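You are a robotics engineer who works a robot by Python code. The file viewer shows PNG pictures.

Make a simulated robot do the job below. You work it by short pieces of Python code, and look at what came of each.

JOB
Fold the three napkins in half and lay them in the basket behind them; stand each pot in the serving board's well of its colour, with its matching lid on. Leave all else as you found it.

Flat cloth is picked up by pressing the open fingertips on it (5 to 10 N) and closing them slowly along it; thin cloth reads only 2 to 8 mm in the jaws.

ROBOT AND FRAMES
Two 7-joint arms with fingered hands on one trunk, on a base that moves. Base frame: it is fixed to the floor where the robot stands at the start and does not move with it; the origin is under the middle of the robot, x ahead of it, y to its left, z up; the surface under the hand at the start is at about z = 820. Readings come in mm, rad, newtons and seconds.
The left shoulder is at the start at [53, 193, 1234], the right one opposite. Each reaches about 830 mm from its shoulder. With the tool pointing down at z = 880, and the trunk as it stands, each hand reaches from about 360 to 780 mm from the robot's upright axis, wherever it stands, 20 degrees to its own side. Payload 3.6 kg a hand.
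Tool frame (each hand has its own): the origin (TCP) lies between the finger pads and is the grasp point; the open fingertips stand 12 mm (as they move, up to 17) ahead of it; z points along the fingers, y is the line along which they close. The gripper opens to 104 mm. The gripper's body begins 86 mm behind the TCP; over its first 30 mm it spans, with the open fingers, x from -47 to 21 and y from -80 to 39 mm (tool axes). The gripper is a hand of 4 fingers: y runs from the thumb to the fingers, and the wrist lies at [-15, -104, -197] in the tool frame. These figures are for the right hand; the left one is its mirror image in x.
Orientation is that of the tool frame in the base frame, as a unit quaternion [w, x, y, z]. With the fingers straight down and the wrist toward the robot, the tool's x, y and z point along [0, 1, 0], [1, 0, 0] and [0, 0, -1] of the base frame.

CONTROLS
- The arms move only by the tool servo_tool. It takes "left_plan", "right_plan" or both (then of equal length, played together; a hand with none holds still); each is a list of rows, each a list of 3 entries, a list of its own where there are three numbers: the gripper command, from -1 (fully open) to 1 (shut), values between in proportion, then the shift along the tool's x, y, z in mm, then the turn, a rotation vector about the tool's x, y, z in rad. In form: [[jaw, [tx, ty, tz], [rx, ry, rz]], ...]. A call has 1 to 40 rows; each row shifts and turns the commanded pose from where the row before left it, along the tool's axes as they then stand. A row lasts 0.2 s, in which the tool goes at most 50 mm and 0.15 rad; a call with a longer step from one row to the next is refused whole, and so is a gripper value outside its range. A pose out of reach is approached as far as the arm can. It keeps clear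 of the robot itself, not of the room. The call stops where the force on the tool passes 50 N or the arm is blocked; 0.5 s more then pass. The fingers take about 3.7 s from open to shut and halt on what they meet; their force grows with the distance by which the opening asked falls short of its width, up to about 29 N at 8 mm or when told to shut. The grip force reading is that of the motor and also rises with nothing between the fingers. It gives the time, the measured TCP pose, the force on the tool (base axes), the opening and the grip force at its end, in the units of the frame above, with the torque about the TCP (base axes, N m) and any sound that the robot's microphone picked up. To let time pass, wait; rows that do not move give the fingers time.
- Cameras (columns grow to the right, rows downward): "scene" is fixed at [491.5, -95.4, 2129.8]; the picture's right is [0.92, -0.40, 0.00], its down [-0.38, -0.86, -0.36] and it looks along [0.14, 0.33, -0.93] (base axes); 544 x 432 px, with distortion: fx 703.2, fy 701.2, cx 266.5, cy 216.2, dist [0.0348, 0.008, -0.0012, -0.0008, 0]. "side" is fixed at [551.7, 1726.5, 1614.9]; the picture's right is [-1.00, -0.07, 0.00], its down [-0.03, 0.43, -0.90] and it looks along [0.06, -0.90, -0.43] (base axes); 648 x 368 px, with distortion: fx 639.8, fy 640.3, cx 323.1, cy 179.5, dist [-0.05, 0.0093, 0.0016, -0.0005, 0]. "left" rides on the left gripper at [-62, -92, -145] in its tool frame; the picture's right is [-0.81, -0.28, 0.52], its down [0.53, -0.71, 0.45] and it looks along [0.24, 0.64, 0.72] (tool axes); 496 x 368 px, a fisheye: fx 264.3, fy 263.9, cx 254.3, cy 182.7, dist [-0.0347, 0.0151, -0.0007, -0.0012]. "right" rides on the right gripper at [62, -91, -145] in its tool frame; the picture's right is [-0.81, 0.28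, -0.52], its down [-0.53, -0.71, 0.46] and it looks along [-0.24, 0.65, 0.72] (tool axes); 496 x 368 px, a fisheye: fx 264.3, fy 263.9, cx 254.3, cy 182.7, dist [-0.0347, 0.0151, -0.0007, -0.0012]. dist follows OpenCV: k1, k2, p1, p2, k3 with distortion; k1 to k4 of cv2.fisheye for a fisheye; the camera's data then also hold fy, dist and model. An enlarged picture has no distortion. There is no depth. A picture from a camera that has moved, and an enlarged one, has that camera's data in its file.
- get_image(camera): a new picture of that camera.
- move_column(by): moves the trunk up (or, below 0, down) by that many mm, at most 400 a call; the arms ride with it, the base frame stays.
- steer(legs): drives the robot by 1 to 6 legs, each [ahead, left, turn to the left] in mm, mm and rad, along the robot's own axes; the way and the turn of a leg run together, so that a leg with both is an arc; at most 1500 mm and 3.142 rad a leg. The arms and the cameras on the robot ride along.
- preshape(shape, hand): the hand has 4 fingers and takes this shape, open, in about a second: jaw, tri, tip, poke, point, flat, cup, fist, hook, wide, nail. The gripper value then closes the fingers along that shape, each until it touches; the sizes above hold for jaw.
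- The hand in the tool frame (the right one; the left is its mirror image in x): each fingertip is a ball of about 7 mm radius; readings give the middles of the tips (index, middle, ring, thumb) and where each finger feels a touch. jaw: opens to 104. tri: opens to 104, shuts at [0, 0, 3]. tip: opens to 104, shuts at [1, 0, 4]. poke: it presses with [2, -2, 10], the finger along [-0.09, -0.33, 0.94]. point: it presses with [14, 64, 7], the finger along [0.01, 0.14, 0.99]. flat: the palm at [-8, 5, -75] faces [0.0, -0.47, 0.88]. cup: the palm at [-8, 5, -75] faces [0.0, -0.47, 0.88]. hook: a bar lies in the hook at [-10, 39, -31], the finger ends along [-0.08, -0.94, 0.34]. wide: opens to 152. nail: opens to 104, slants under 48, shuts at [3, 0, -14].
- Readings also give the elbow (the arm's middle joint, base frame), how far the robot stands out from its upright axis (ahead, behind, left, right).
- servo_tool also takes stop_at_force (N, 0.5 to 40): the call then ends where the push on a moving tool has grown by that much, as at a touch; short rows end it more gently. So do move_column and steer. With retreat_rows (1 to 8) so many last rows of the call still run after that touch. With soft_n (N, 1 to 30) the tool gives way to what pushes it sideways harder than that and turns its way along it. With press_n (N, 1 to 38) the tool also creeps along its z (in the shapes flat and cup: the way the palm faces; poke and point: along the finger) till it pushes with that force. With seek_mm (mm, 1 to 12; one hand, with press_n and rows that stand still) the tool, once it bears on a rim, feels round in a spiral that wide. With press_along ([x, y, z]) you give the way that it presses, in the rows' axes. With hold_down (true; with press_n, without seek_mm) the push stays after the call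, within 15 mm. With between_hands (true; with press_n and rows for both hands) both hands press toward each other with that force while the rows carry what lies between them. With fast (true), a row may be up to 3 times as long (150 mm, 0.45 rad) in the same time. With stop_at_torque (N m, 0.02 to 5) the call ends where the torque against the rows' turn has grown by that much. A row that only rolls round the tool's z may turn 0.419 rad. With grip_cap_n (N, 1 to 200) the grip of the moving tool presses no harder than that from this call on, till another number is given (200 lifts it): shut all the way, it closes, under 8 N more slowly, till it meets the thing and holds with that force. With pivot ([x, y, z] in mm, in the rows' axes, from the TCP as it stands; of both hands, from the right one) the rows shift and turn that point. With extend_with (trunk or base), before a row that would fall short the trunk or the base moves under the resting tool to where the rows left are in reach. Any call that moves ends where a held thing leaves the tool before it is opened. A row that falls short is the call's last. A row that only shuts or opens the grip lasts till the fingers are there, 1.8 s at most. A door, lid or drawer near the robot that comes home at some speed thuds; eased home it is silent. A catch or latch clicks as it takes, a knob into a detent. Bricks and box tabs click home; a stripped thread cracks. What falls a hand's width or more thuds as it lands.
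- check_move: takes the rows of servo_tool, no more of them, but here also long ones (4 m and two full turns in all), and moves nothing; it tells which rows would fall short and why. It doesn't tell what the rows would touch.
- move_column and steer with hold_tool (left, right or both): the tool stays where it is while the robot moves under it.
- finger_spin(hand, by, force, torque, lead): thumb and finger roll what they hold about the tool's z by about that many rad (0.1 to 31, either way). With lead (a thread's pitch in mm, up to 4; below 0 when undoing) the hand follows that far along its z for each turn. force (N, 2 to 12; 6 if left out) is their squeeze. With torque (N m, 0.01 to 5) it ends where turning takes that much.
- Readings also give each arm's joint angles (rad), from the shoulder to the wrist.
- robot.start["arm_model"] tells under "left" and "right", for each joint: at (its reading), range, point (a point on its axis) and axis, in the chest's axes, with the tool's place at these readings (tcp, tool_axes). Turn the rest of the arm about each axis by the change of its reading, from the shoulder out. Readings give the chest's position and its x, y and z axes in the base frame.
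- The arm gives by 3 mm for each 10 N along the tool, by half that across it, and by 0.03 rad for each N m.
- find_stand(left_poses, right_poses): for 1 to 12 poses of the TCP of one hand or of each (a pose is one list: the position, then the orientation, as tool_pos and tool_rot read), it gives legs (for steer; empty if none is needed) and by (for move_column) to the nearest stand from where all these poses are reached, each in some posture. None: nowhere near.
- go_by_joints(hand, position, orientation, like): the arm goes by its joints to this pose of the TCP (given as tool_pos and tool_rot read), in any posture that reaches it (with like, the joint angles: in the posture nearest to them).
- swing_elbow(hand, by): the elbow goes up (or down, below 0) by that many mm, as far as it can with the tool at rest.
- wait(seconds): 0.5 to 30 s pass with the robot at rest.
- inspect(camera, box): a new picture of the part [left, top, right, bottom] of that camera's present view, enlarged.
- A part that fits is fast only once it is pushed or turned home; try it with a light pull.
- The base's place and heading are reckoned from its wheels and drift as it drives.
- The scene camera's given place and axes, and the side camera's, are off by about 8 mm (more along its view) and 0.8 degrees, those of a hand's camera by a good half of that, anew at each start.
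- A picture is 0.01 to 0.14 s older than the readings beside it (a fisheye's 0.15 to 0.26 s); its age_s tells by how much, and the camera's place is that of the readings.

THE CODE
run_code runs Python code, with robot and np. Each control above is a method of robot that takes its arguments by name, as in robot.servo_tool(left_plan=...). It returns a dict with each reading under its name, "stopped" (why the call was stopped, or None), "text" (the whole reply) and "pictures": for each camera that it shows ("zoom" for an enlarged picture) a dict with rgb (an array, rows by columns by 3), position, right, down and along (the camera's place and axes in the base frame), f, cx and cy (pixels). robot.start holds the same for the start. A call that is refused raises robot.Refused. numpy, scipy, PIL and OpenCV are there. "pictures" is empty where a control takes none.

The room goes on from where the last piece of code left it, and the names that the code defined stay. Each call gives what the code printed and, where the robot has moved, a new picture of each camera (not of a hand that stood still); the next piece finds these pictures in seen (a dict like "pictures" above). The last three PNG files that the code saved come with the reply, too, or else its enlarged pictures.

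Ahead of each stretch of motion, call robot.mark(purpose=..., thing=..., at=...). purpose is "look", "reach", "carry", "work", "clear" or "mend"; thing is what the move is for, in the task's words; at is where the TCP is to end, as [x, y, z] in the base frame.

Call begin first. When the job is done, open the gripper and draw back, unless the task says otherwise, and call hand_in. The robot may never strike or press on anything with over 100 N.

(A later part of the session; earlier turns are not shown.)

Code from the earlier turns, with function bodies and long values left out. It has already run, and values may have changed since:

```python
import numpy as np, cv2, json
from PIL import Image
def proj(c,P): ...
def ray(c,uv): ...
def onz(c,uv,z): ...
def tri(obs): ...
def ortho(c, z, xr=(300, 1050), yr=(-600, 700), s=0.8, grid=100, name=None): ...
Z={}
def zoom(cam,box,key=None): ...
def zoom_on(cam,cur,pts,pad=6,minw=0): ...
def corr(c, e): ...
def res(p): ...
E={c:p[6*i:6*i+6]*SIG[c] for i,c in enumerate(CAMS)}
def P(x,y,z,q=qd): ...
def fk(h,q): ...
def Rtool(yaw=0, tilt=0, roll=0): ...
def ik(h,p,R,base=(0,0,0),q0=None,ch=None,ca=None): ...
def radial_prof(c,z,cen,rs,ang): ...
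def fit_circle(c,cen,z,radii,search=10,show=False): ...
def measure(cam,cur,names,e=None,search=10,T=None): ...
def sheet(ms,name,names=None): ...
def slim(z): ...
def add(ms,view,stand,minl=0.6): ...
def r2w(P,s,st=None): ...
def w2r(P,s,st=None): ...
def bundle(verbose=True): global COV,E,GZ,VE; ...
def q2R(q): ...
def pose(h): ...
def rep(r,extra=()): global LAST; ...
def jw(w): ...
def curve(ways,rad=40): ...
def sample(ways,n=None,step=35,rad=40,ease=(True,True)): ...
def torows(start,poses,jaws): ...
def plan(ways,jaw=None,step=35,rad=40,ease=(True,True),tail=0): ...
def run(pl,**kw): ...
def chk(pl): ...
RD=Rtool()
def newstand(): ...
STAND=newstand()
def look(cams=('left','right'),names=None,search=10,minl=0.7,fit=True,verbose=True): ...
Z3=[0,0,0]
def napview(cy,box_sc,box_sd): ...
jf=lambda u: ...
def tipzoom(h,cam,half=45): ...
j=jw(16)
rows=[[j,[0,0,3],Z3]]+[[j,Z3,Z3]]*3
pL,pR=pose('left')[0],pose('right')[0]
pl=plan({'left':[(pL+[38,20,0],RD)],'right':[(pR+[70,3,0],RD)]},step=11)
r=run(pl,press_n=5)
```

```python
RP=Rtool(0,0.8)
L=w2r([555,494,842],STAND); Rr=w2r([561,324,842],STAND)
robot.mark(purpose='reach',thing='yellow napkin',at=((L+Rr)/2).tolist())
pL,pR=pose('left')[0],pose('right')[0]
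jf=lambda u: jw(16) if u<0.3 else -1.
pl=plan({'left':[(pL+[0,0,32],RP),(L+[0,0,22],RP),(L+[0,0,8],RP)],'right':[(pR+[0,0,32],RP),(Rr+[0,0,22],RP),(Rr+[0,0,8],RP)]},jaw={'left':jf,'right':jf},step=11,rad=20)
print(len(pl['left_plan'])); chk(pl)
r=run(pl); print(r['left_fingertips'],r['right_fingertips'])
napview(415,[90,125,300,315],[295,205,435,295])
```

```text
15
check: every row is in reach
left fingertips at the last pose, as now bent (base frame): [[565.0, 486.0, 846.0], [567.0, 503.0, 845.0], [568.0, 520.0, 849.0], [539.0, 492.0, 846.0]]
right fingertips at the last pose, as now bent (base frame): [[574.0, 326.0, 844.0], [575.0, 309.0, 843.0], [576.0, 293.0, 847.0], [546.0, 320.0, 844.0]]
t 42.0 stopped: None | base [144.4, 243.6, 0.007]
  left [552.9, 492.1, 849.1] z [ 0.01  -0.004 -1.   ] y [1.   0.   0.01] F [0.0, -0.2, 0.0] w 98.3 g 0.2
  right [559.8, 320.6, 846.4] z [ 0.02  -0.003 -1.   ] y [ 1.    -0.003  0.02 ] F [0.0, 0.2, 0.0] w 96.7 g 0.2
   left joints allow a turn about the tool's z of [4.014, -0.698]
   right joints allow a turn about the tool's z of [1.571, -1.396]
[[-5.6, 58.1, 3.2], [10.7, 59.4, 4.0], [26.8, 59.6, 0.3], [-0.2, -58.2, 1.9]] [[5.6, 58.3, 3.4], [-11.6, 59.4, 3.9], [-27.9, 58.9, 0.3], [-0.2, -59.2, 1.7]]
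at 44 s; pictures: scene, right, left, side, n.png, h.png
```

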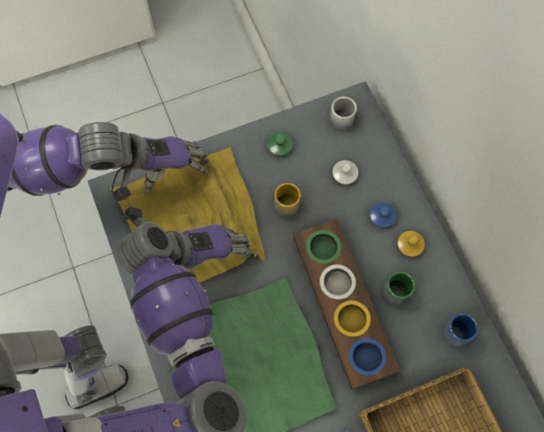

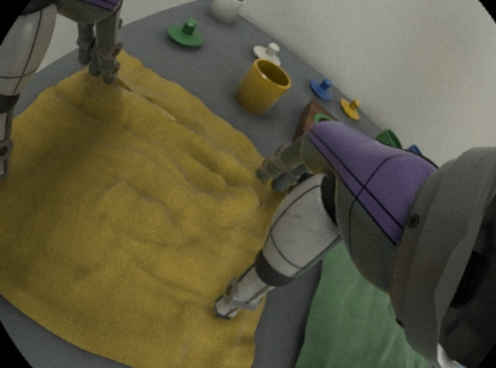

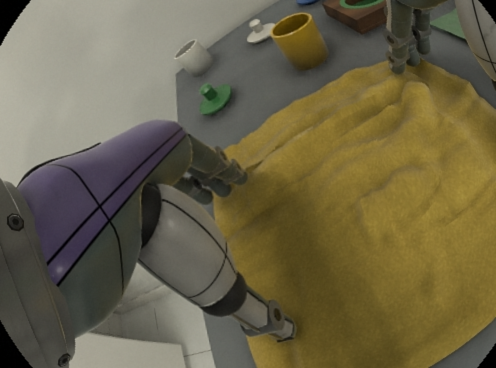

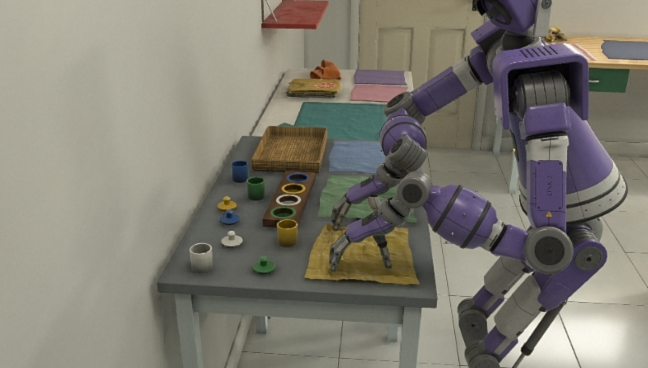

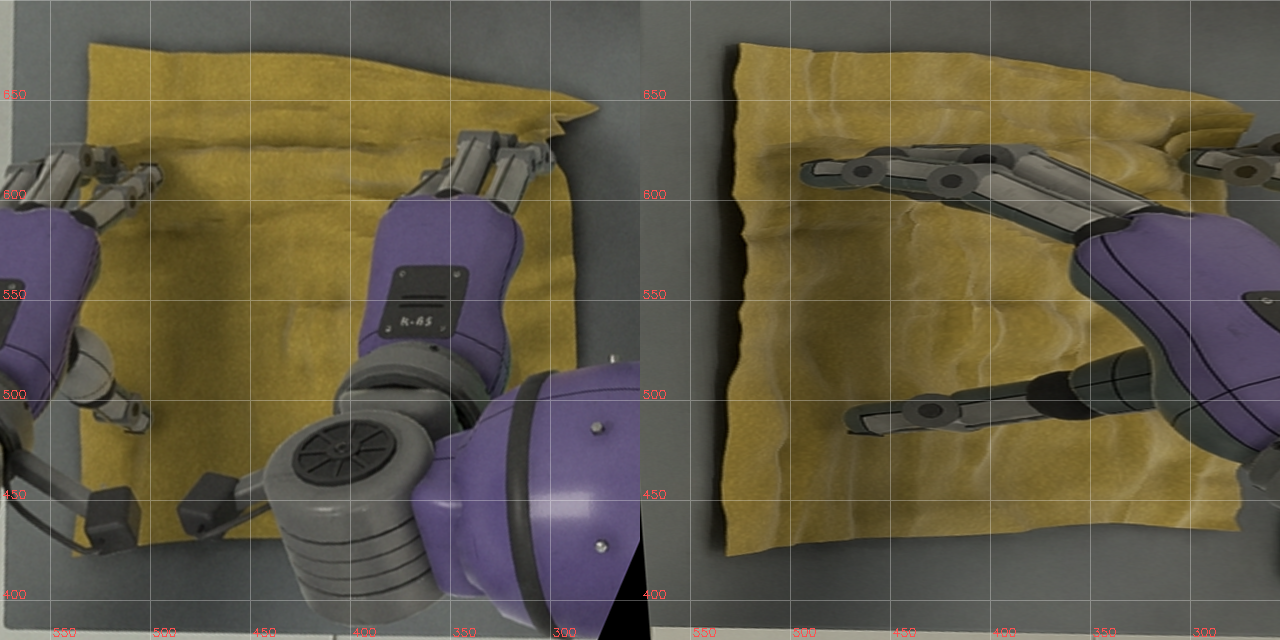

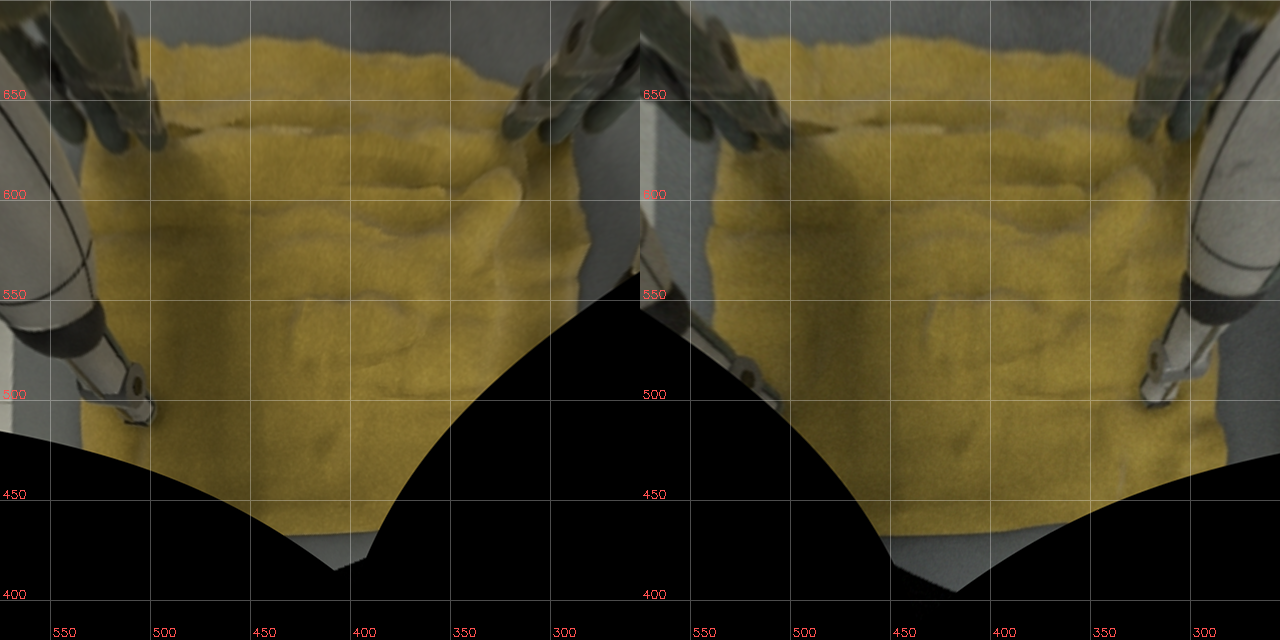

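```python
robot.mark(purpose='work',thing='yellow napkin',at=[556,406,832])
def down_rows(h,zt,j):
    d=pose(h)[0][2]-zt
    return [[j,[0,0,d*.55],Z3],[j,[0,0,d*.35],Z3],[j,[0,0,d*.1],Z3]]+[[j,Z3,Z3]]*3
r=run({'left_plan':down_rows('left',835,-1.),'right_plan':down_rows('right',835,-1.)},press_n=7); print(r['left_moment'],r['right_moment'])
rows=[[1.,Z3,Z3]]*4
r=run({'left_plan':rows,'right_plan':rows},press_n=7,grip_cap_n=15); print(r['left_fingertips'],r['right_fingertips'])
napview(415,[90,125,300,315],[295,205,435,295])
Image.fromarray(np.hstack([tipzoom('left','right',45),tipzoom('right','left',45),tipzoom('left','side',70)])).save('t.png')
```

```text
t 46.1 stopped: None | base [144.4, 243.6, 0.007]
  left [553.6, 492.7, 830.7] z [ 0.013  0.004 -1.   ] y [1.    0.003 0.013] F [0.5, 0.2, 8.8] w 98.9 g 0.1
  right [560.0, 320.0, 830.6] z [ 0.018 -0.001 -1.   ] y [ 1.    -0.006  0.018] F [1.0, -0.1, 7.5] w 101.3 g 0.1
   left_mean force [0.6, 0.06, 9.23]
   right_mean force [0.72, -0.08, 8.76]
   left joints allow a turn about the tool's z of [3.84, -0.698]
   right joints allow a turn about the tool's z of [0.698, -1.396]
[0.08, 0.01, 0.06] [-0.08, 0.1, -0.04]
t 50.8 stopped: stopped in row 4 (left hand): the held thing left the tool; the commanded pose is now the measured one | base [144.4, 243.6, 0.007]
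  left [550.6, 491.7, 832.0] z [-0.006  0.    -1.   ] y [ 1.     0.    -0.006] F [0.0, 0.0, 0.2] w 22.8 g 14.9
  right [560.8, 320.0, 831.5] z [ 0.021 -0.004 -1.   ] y [ 1.    -0.003  0.021] F [-0.3, -0.6, 3.8] w 5.1 g 14.3
   left_mean force [-4.35, -0.24, 10.32]
   right_mean force [-0.14, 0.13, 2.62]
   left joints allow a turn about the tool's z of [3.84, -0.698]
   right joints allow a turn about the tool's z of [0.698, -1.396]
   stopped in row 4 (left hand) the held thing left the tool; the commanded pose is now the measured one
[[-5.1, 5.2, 0.8], [11.1, 12.4, 1.6], [26.9, 11.4, 1.1], [-2.1, -11.2, -1.1]] [[6.2, -2.2, 2.0], [-9.5, 5.3, 2.7], [-27.1, 0.7, 1.0], [-1.3, -10.2, 0.0]]
at 52 s; pictures: scene, right, left, side, n.png, h.png, t.png
```

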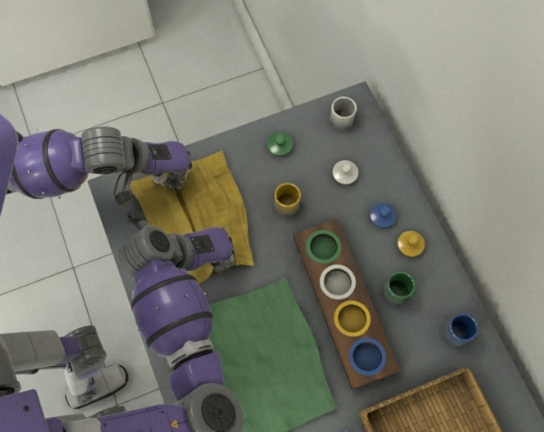

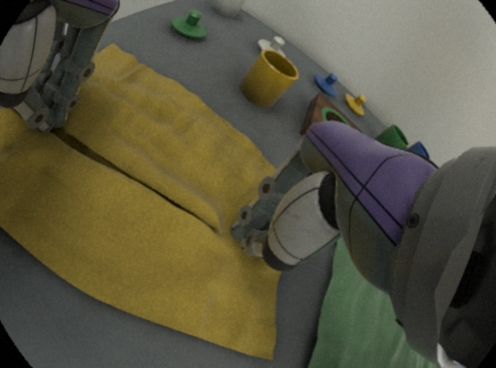

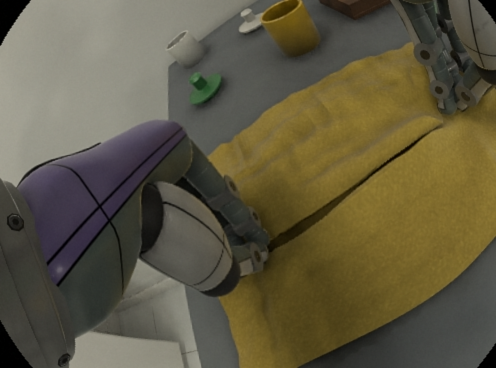

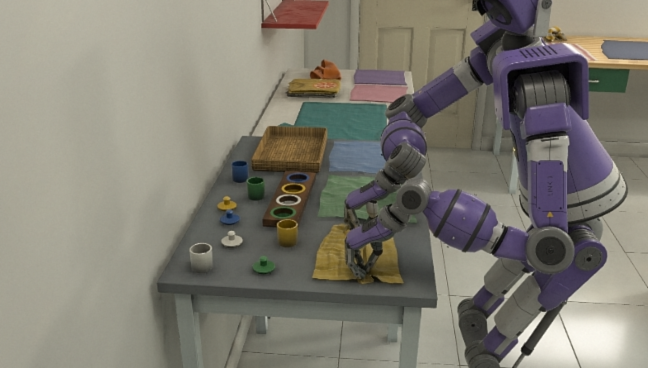

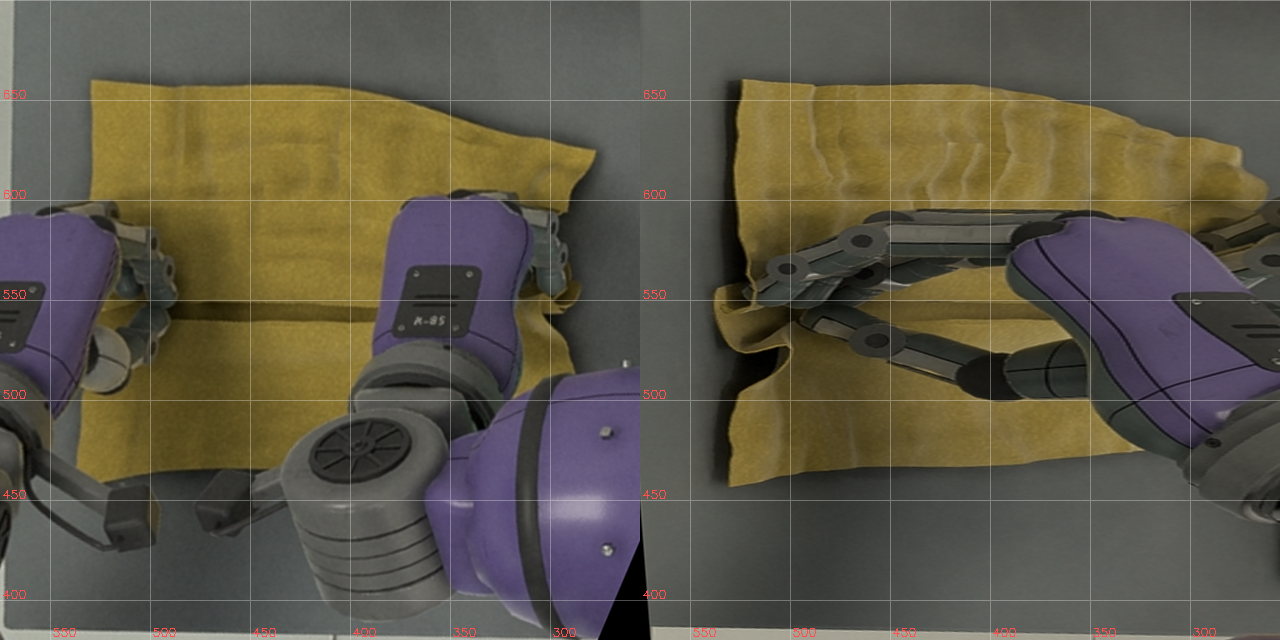

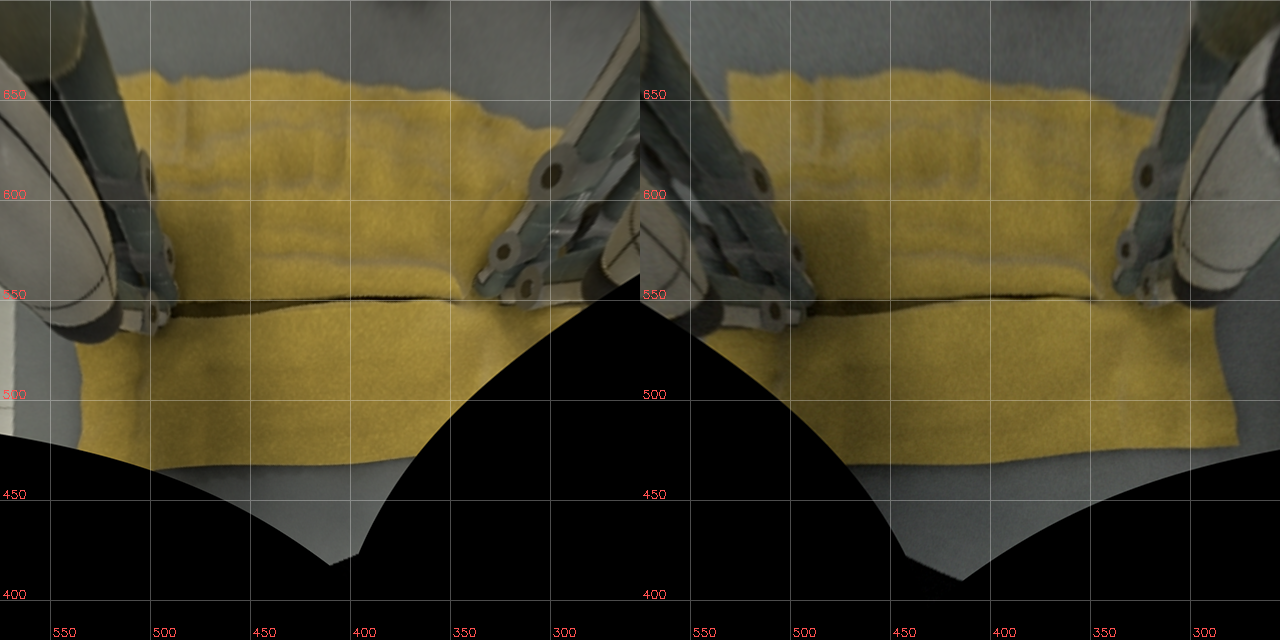

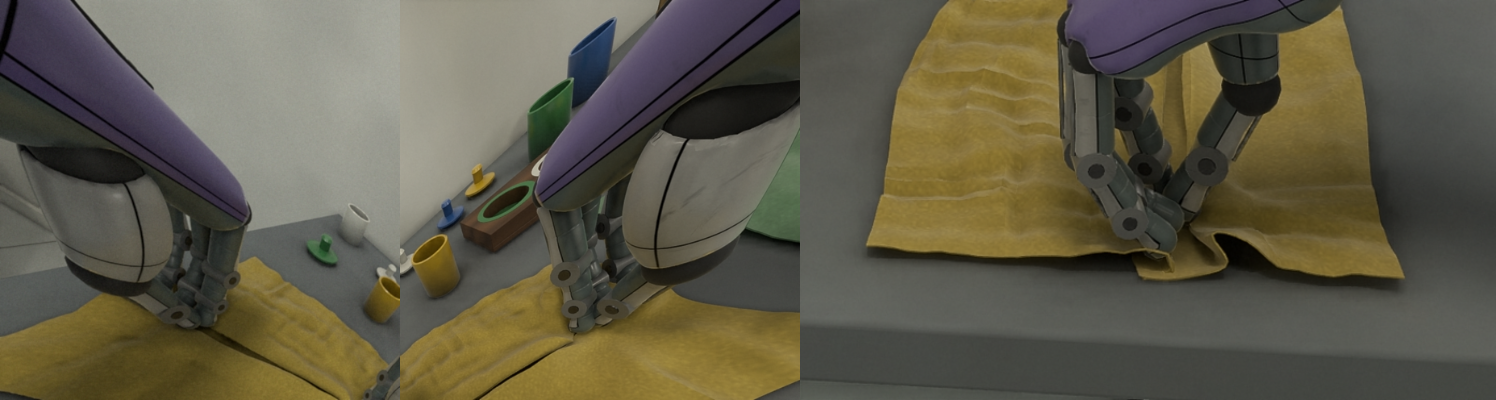

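```python
r=rep(robot.wait(seconds=0.5)); print(r['left_fingertips'],r['right_fingertips'])
Image.fromarray(np.vstack([np.hstack([cv2.resize(x,(500,400)) for x in (tipzoom('left','right',18),tipzoom('right','left',18),tipzoom('left','side',30))]),np.hstack([cv2.resize(x,(500,400)) for x in (tipzoom('left','left',18),tipzoom('right','right',18),tipzoom('right','scene',45))])])).save('t.png')
```

```text
t 52.3 stopped: None | base [144.4, 243.6, 0.007]
  left [550.7, 491.8, 832.0] z [-0.004  0.001 -1.   ] y [ 1.     0.    -0.004] F [-0.1, -0.3, 0.1] w 0.0 g 15.5
  right [561.3, 320.2, 831.5] z [ 0.021 -0.004 -1.   ] y [ 1.    -0.003  0.021] F [0.2, 0.4, 4.6] w 0.0 g 15.1
   left_mean force [-0.02, -0.2, 0.04]
   right_mean force [0.18, 0.25, 4.35]
[[-2.7, -1.2, 3.8], [10.5, -4.5, 2.9], [28.1, 0.1, 0.9], [0.5, -8.9, 1.4]] [[9.1, -4.0, 2.4], [-11.1, 0.6, 3.4], [-25.8, -0.3, -0.3], [-2.3, -6.3, 0.8]]
at 52 s; pictures: scene, side, t.png
```

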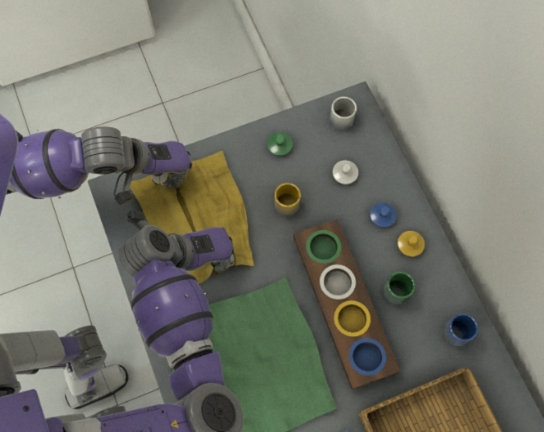

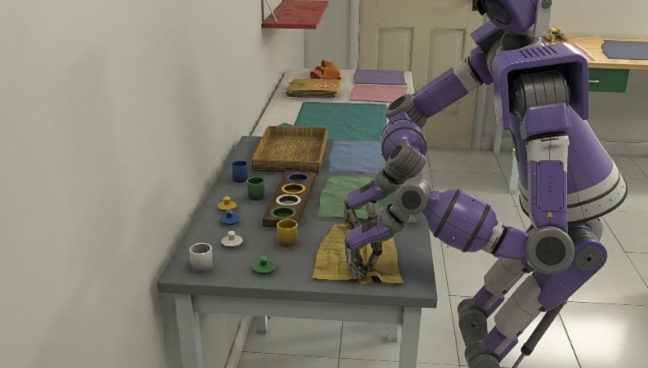

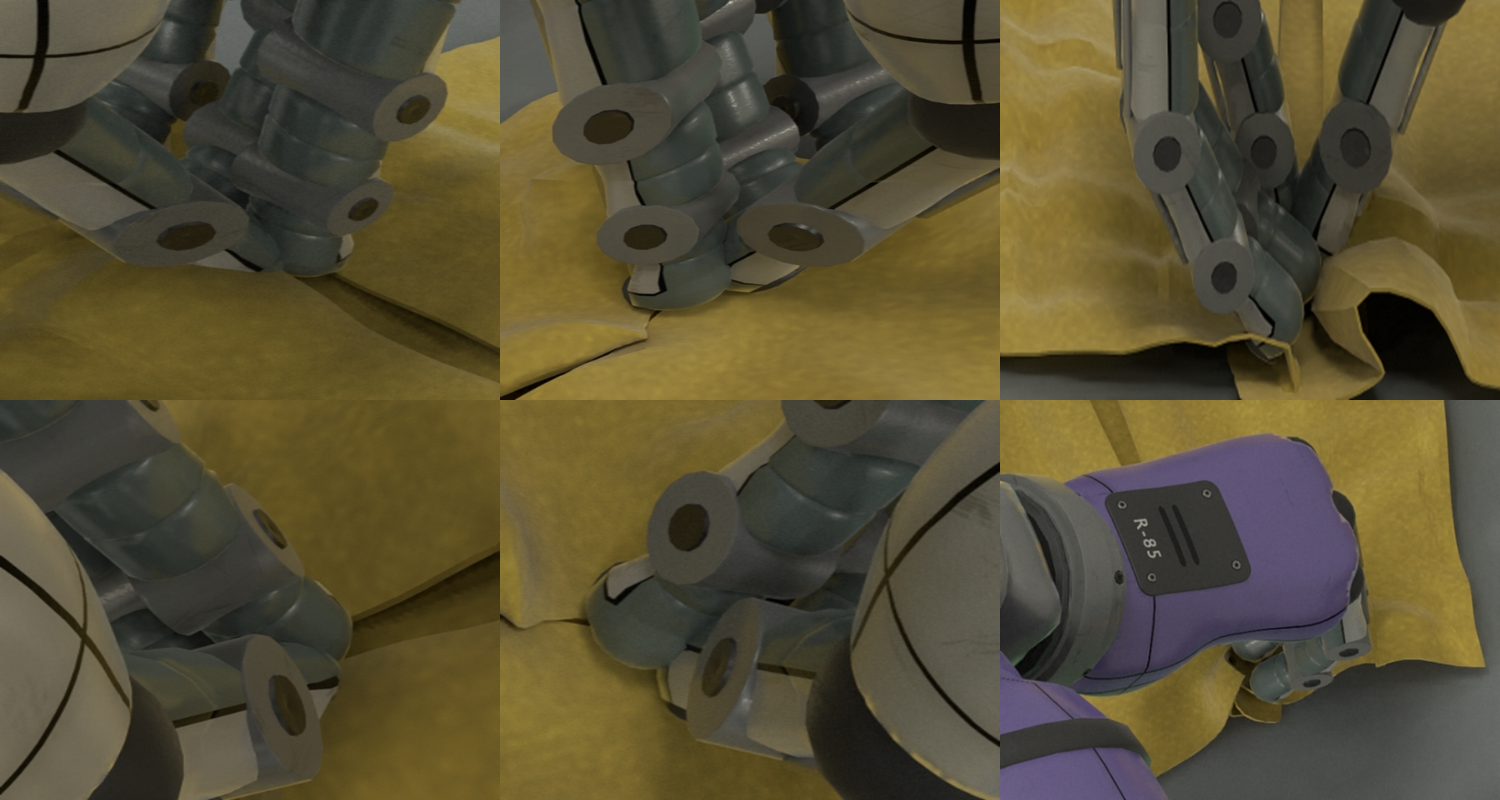

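```python
cur=robot.get_image(camera='side')['pictures']['side']; cs=corr(cur,E['side'])
def side_profile(y,x0,x1,z0=812,z1=860,s=6):
    zs=zoom_on('side',cs,[[x0,y,z0],[x1,y,z1],[x0,y,z1],[x1,y,z0]],pad=3); c=corr(zs,E['side'])
    W=int((x1-x0)*s);H=int((z1-z0)*s); u,v=np.meshgrid(np.arange(W),np.arange(H))
    Pp=np.stack([x1-u/s,np.full(u.shape,y),z1-v/s],-1).reshape(-1,3); uv=proj(c,Pp).reshape(H,W,2).astype(np.float32)
    im=np.ascontiguousarray(cv2.remap(c['rgb'],uv[...,0],uv[...,1],cv2.INTER_CUBIC)); im=np.clip(im*1.5,0,255).astype(np.uint8)
    for x in range(int(np.ceil(x0/10))*10,int(x1),10):
        uu=int((x1-x)*s); cv2.line(im,(uu,H-8),(uu,H),(255,255,255),1); cv2.putText(im,str(x),(uu-12,H-10),0,0.35,(255,80,80),1)
    for z in range(820,z1,10): cv2.line(im,(0,int((z1-z)*s)),(10,int((z1-z)*s)),(255,255,255),1)
    return im
a=side_profile(532,450,670,s=7)
zy=zoom('scene',[150,150,260,290]); o=ortho(corr(zy,E['scene']),826,(450,670),(330,550),s=3.5,grid=50)
g=cv2.cvtColor(o,cv2.COLOR_RGB2GRAY).astype(np.float32); g=np.clip((cv2.GaussianBlur(g,(0,0),2)-cv2.GaussianBlur(g,(0,0),20))*12+128,0,255).astype(np.uint8)
Image.fromarray(a).save('a.png'); Image.fromarray(np.hstack([o,np.dstack([g]*3)])).save('b.png')
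zoom('right',[0,60,260,300],'r');Image.fromarray(cv2.resize(Z['r']['rgb'],None,fx=2,fy=2,interpolation=cv2.INTER_CUBIC)).save('c.png')
```

```text
at 52 s; pictures: a.png, b.png, c.png
```

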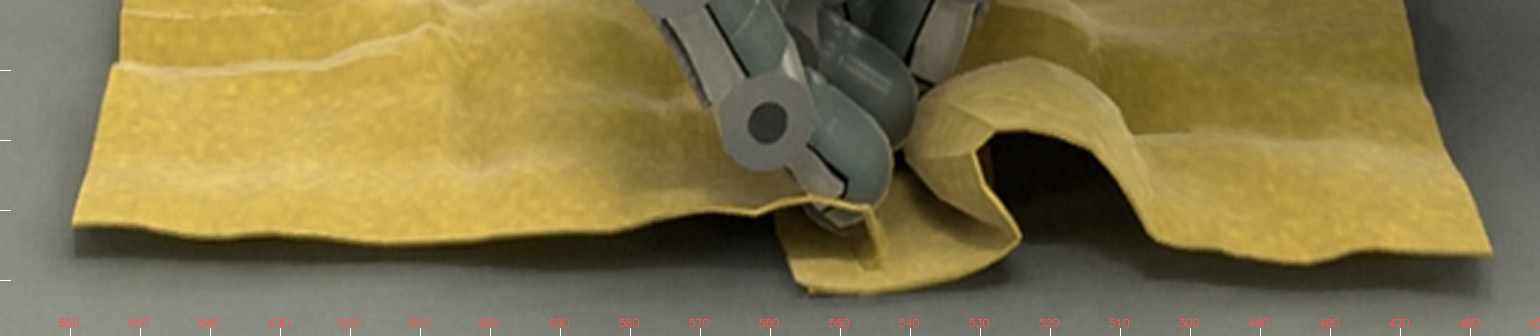

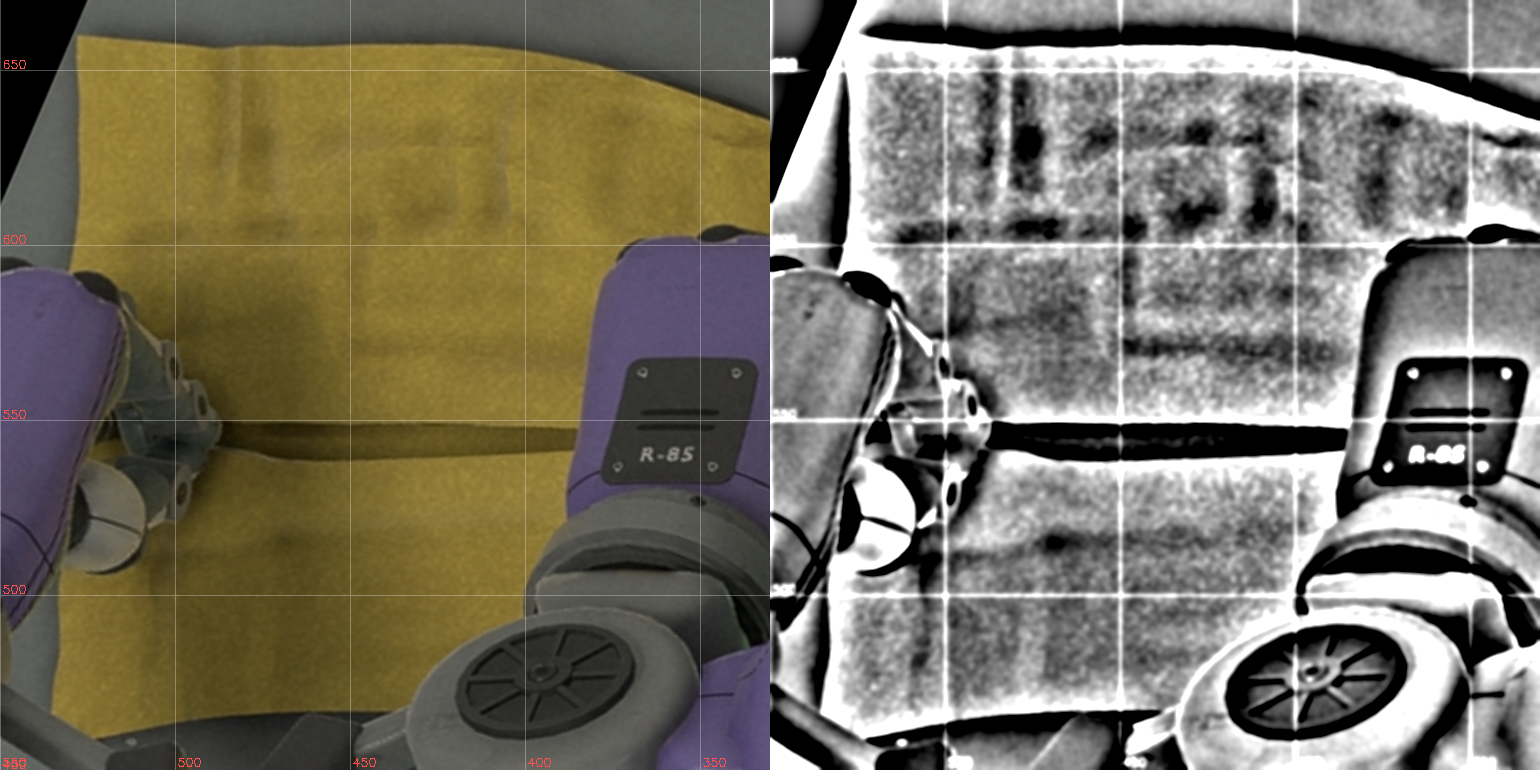

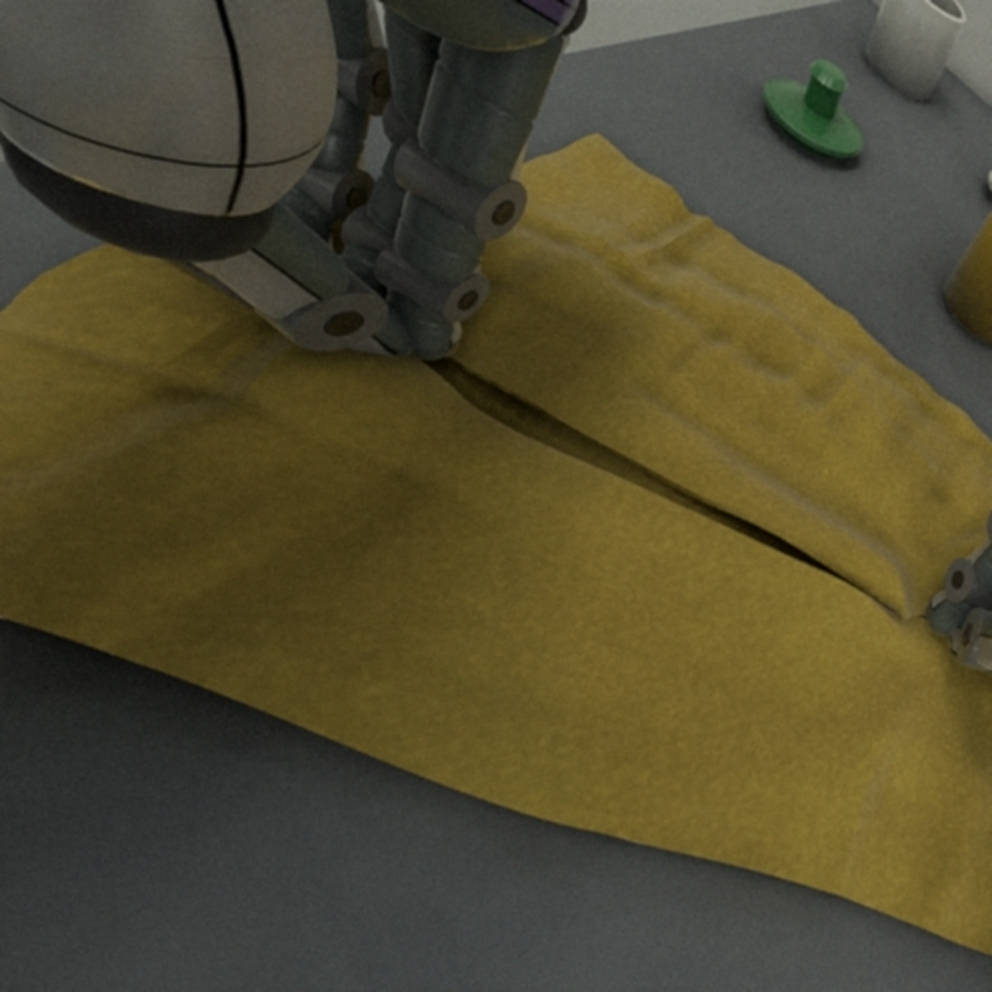

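```python
robot.mark(purpose='mend',thing='yellow napkin',at=[556,406,852])
rows=[[1.,[0,0,-4],Z3],[1.,[0,0,-8],Z3],[1.,[0,0,-8],Z3]]
r=run({'left_plan':rows,'right_plan':rows}); print(r['left_fingertips'],r['right_fingertips'])
cur=robot.get_image(camera='side')['pictures']['side']; cs=corr(cur,E['side'])
Image.fromarray(side_profile(532,450,670,z1=875,s=7)).save('a.png')
Image.fromarray(np.hstack([cv2.resize(zoom(c,b)['rgb'],(760,760),interpolation=cv2.INTER_CUBIC) for c,b in(('right',[10,70,310,368]),('left',[196,70,496,368]))])).save('c.png')
```

```text
t 53.4 stopped: None | base [144.4, 243.6, 0.007]
  left [550.8, 491.7, 851.7] z [-0.003  0.    -1.   ] y [ 1.     0.    -0.003] F [-0.1, -0.3, -0.2] w 0.0 g 7.0
  right [560.7, 320.1, 849.5] z [ 0.02  -0.003 -1.   ] y [ 1.    -0.003  0.02 ] F [-0.1, 0.2, -0.1] w 0.0 g 15.1
   left joints allow a turn about the tool's z of [4.014, -0.698]
   right joints allow a turn about the tool's z of [1.571, -1.396]
[[-5.5, -0.2, 3.4], [10.0, -2.7, 2.8], [26.7, 1.3, 0.7], [1.1, -8.2, 0.3]] [[9.1, -4.0, 2.4], [-11.1, 0.6, 3.4], [-25.8, -0.3, -0.3], [0.1, -3.7, 0.5]]
at 53 s; pictures: scene, right, left, side, a.png, c.png
```

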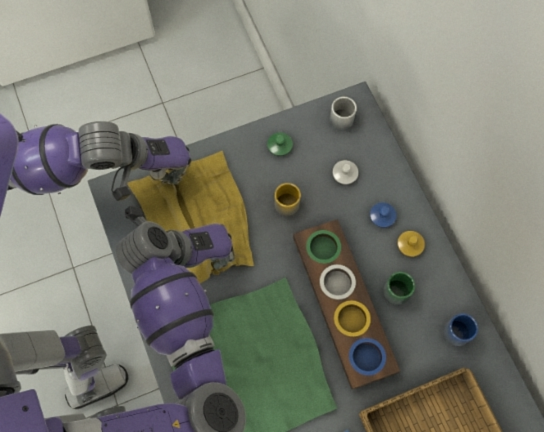

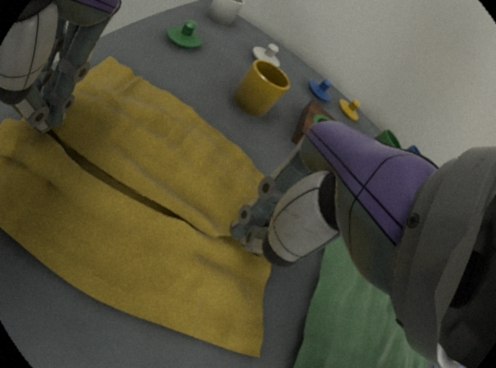

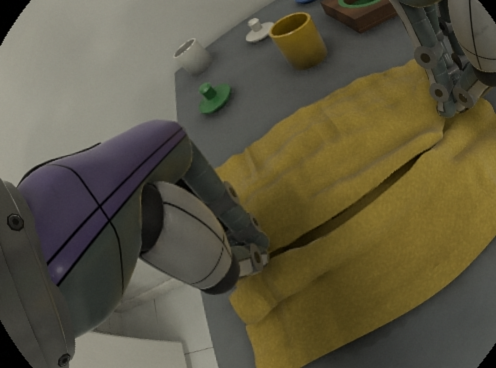

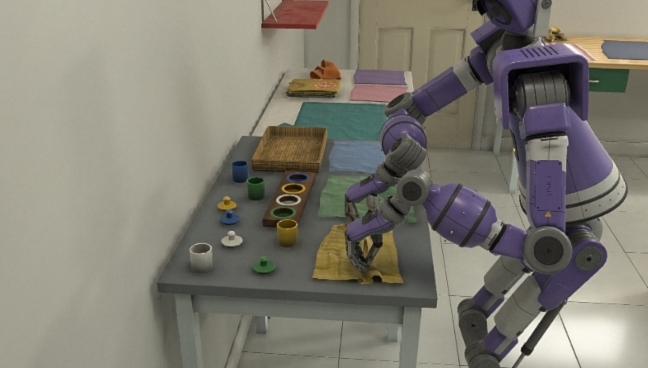

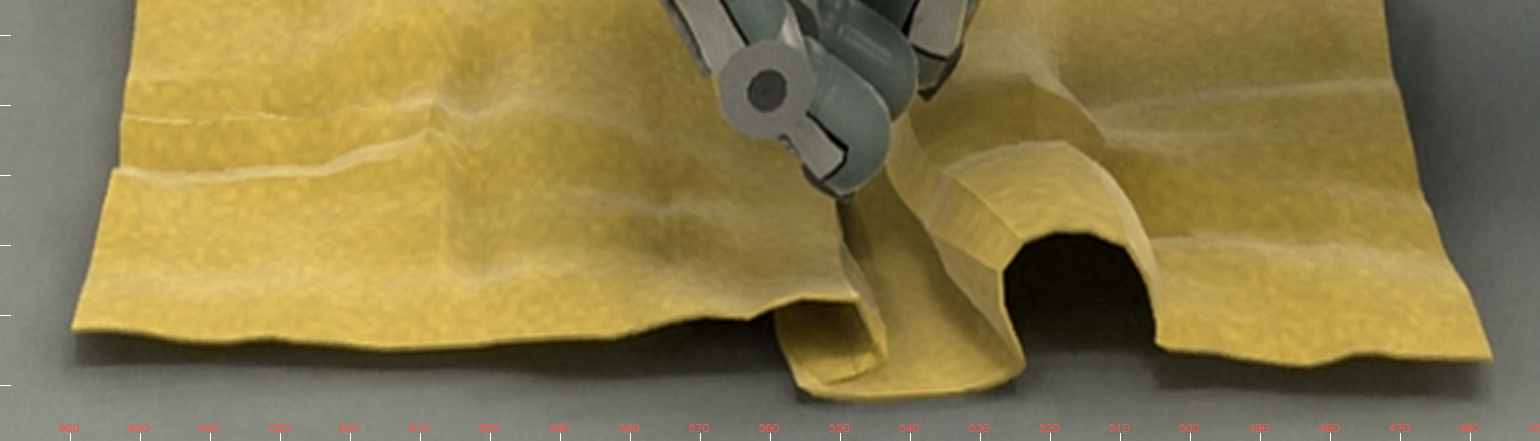

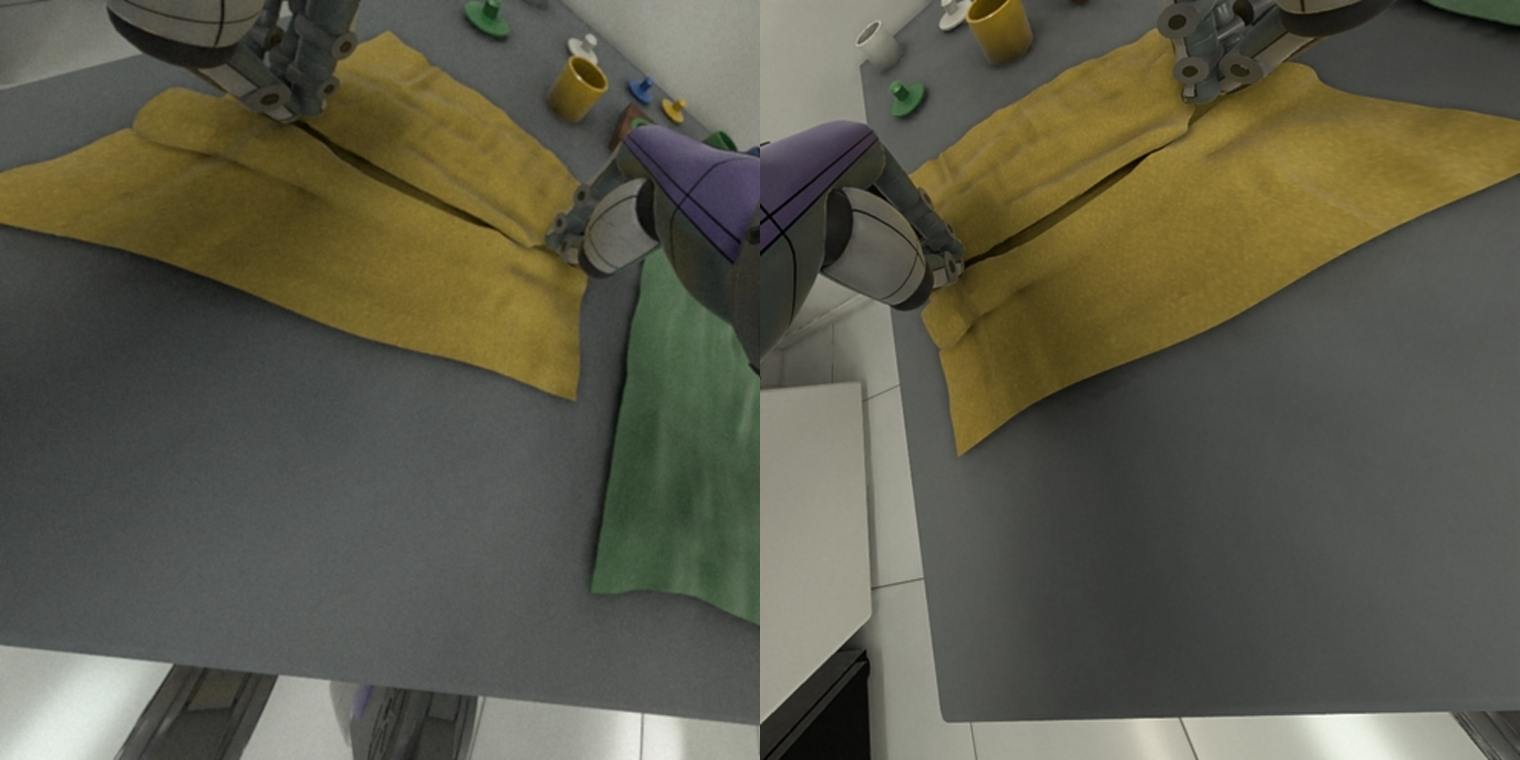

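```python
napview(415,[90,125,300,315],[295,205,435,295])
for xe in (440,420,400):
    pl=plan({'left':[(w2r([484,500,850],STAND),RD),(w2r([xe,505,832],STAND),RD)],'right':[(w2r([494,318,850],STAND),RD),(w2r([xe,315,832],STAND),RD)]},step=20)
    print(xe); chk(pl)
for bx in (144,80,0,-60):
    for t in (0,30,45):
        o=[]
        for h,sg in(('left',1),('right',-1)):
            e,q,el=ik(h,[378,415+sg*100,828],Rtool(0,t),(bx,350,0)); o.append(f"{e:5.1f} {q.round(1)} {el.round()}")
        print(bx,t,' | '.join(o))
```

```text
440
check: every row is in reach
left fingertips at the last pose, as now bent (base frame): [[438.0, 497.0, 829.0], [436.0, 512.0, 829.0], [439.0, 529.0, 831.0], [430.0, 503.0, 831.0]]
right fingertips at the last pose, as now bent (base frame): [[433.0, 321.0, 830.0], [437.0, 301.0, 829.0], [437.0, 285.0, 832.0], [433.0, 311.0, 832.0]]
420
check: every row is in reach
left fingertips at the last pose, as now bent (base frame): [[418.0, 497.0, 829.0], [416.0, 512.0, 829.0], [419.0, 529.0, 831.0], [410.0, 503.0, 831.0]]
right fingertips at the last pose, as now bent (base frame): [[413.0, 321.0, 830.0], [417.0, 301.0, 829.0], [417.0, 285.0, 832.0], [413.0, 311.0, 832.0]]
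400
check: left hand would fall short: row 11 (row 11: joint 4 at its end (1 is at the shoulder); short by 7.0 mm and 0.0 rad; the last pose is in reach with the trunk moved by 50.0 mm; with extend_with the robot looks for a place from which the rows are in reach)
left fingertips at the last pose, as now bent (base frame): [[398.0, 497.0, 829.0], [396.0, 512.0, 829.0], [399.0, 529.0, 831.0], [390.0, 503.0, 831.0]]
right fingertips at the last pose, as now bent (base frame): [[393.0, 321.0, 830.0], [397.0, 301.0, 829.0], [397.0, 285.0, 832.0], [393.0, 311.0, 832.0]]
144 0  31.8 [-0.4 -0.3  0.1  2.5  0.1 -1.  -0.3] [  -5.  463. 1008.] |   0.0 [ 0.2  0.5 -1.1  2.4 -0.5 -1.7  1.1] [171.  42. 944.]
144 30   0.0 [-0.7 -0.  -0.   2.3  0.3 -0.1 -0.3] [ -71.  527. 1073.] |   0.0 [ 0.3  0.6 -1.5  2.2 -1.2 -1.5  1.5] [170.  11. 958.]
144 45   0.0 [-0.7  0.1 -0.1  2.1  0.3  0.4 -0.3] [ -66.  565. 1065.] |   0.0 [ 0.4  0.6 -1.7  2.  -1.5 -1.6  1.7] [190.  18. 954.]
80 0   3.0 [-0.1  0.3 -0.2  2.5 -0.1 -1.3  0.3] [  8. 618. 957.] |   0.0 [ 0.4  0.4 -1.   2.3 -0.3 -1.6  1. ] [153.  51. 941.]
80 30   0.0 [-0.5 -0.  -0.   2.3  0.  -0.3 -0.1] [ -92.  527. 1016.] |   0.0 [ 0.3  0.6 -1.3  2.2 -1.1 -1.4  1.4] [128.  17. 954.]
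80 45   0.0 [-0.5  0.  -0.1  2.1  0.3  0.2 -0.3] [ -95.  550. 1019.] |   0.0 [ 0.4  0.6 -1.5  2.  -1.4 -1.5  1.7] [146.  18. 954.]
0 0   0.0 [ 0.2  0.4 -0.3  2.3  0.  -1.4  0.5] [ 25. 654. 943.] |   0.0 [ 0.6  0.4 -0.9  2.2 -0.1 -1.6  1. ] [133.  59. 948.]
0 30   0.0 [-0.2 -0.1 -0.   2.2  0.  -0.5 -0.1] [-100.  521.  962.] |   0.0 [ 0.4  0.5 -1.1  2.1 -0.9 -1.3  1.3] [ 79.  32. 948.]
0 45   0.0 [-0.3 -0.  -0.   2.1  0.3  0.  -0.3] [-115.  533.  970.] |   0.0 [ 0.5  0.5 -1.4  1.9 -1.2 -1.3  1.7] [ 98.  25. 954.]
-60 0   0.0 [ 0.4  0.5 -0.4  2.1  0.1 -1.4  0.6] [ 33. 674. 953.] |   0.0 [ 0.7  0.3 -0.9  2.  -0.  -1.5  0.9] [107.  74. 955.]
-60 30   0.0 [-0.  -0.  -0.   2.1 -0.1 -0.5  0. ] [-100.  535.  935.] |   0.0 [ 0.5  0.4 -1.   2.  -0.7 -1.2  1.3] [ 45.  49. 945.]
-60 45   0.0 [-0.1 -0.1  0.   2.   0.3 -0.1 -0.3] [-121.  525.  943.] |   0.0 [ 0.6  0.5 -1.2  1.9 -1.1 -1.2  1.6] [ 60.  37. 953.]
at 53 s; pictures: scene, side, n.png, h.png
```

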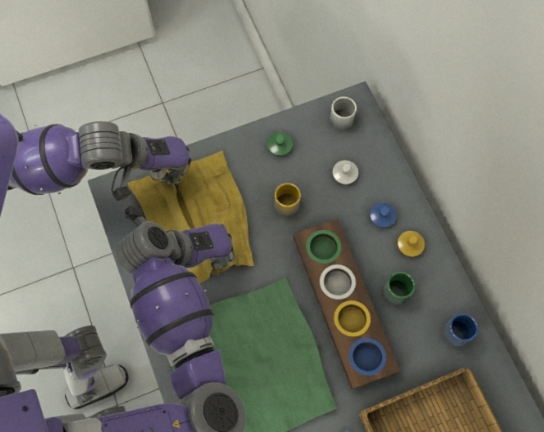

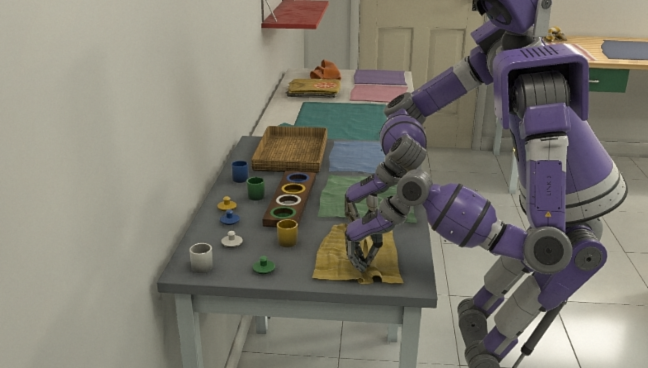

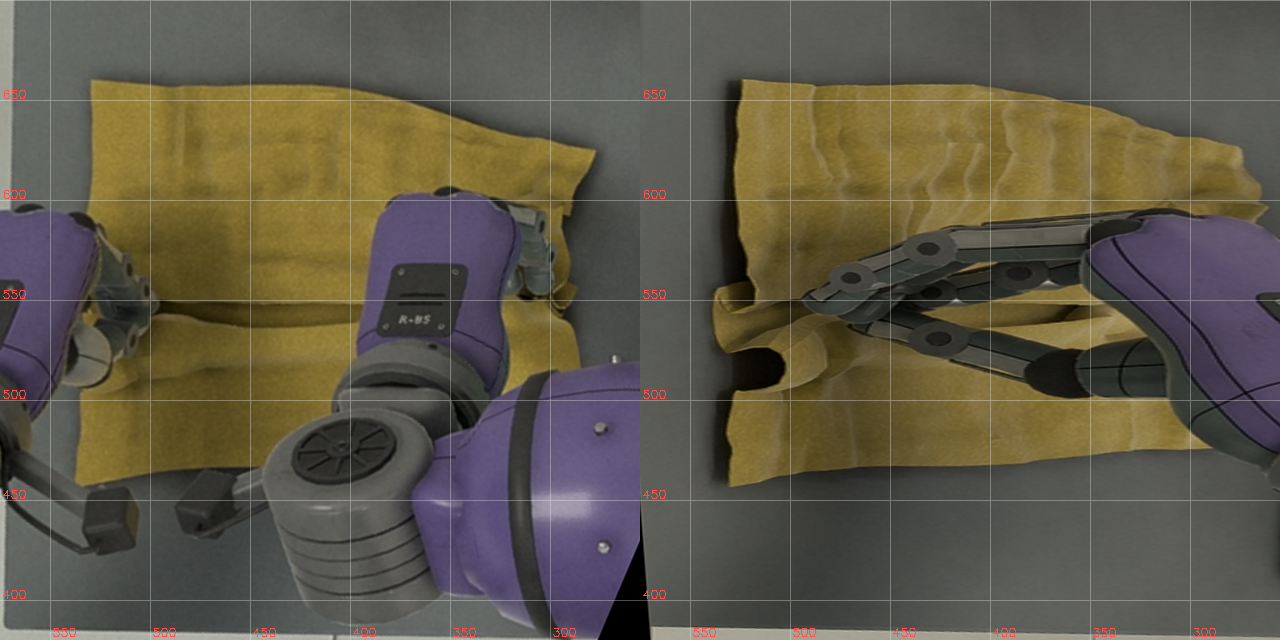

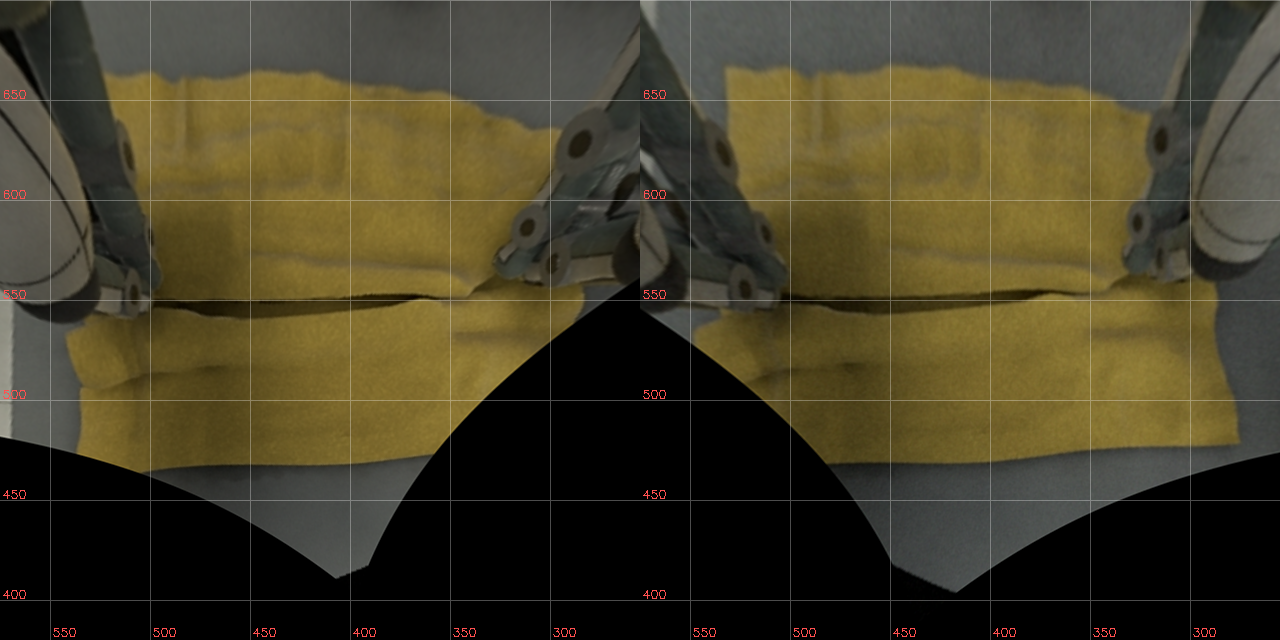

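```python
Image.fromarray(np.vstack([np.hstack([cv2.resize(x,(500,420)) for x in (tipzoom('left','right',32),tipzoom('right','left',32),tipzoom('left','side',45))]),np.hstack([cv2.resize(x,(500,420)) for x in (tipzoom('left','left',28),tipzoom('right','right',28),tipzoom('right','side',45))])])).save('t.png')
```

```text
at 53 s; pictures: t.png
```

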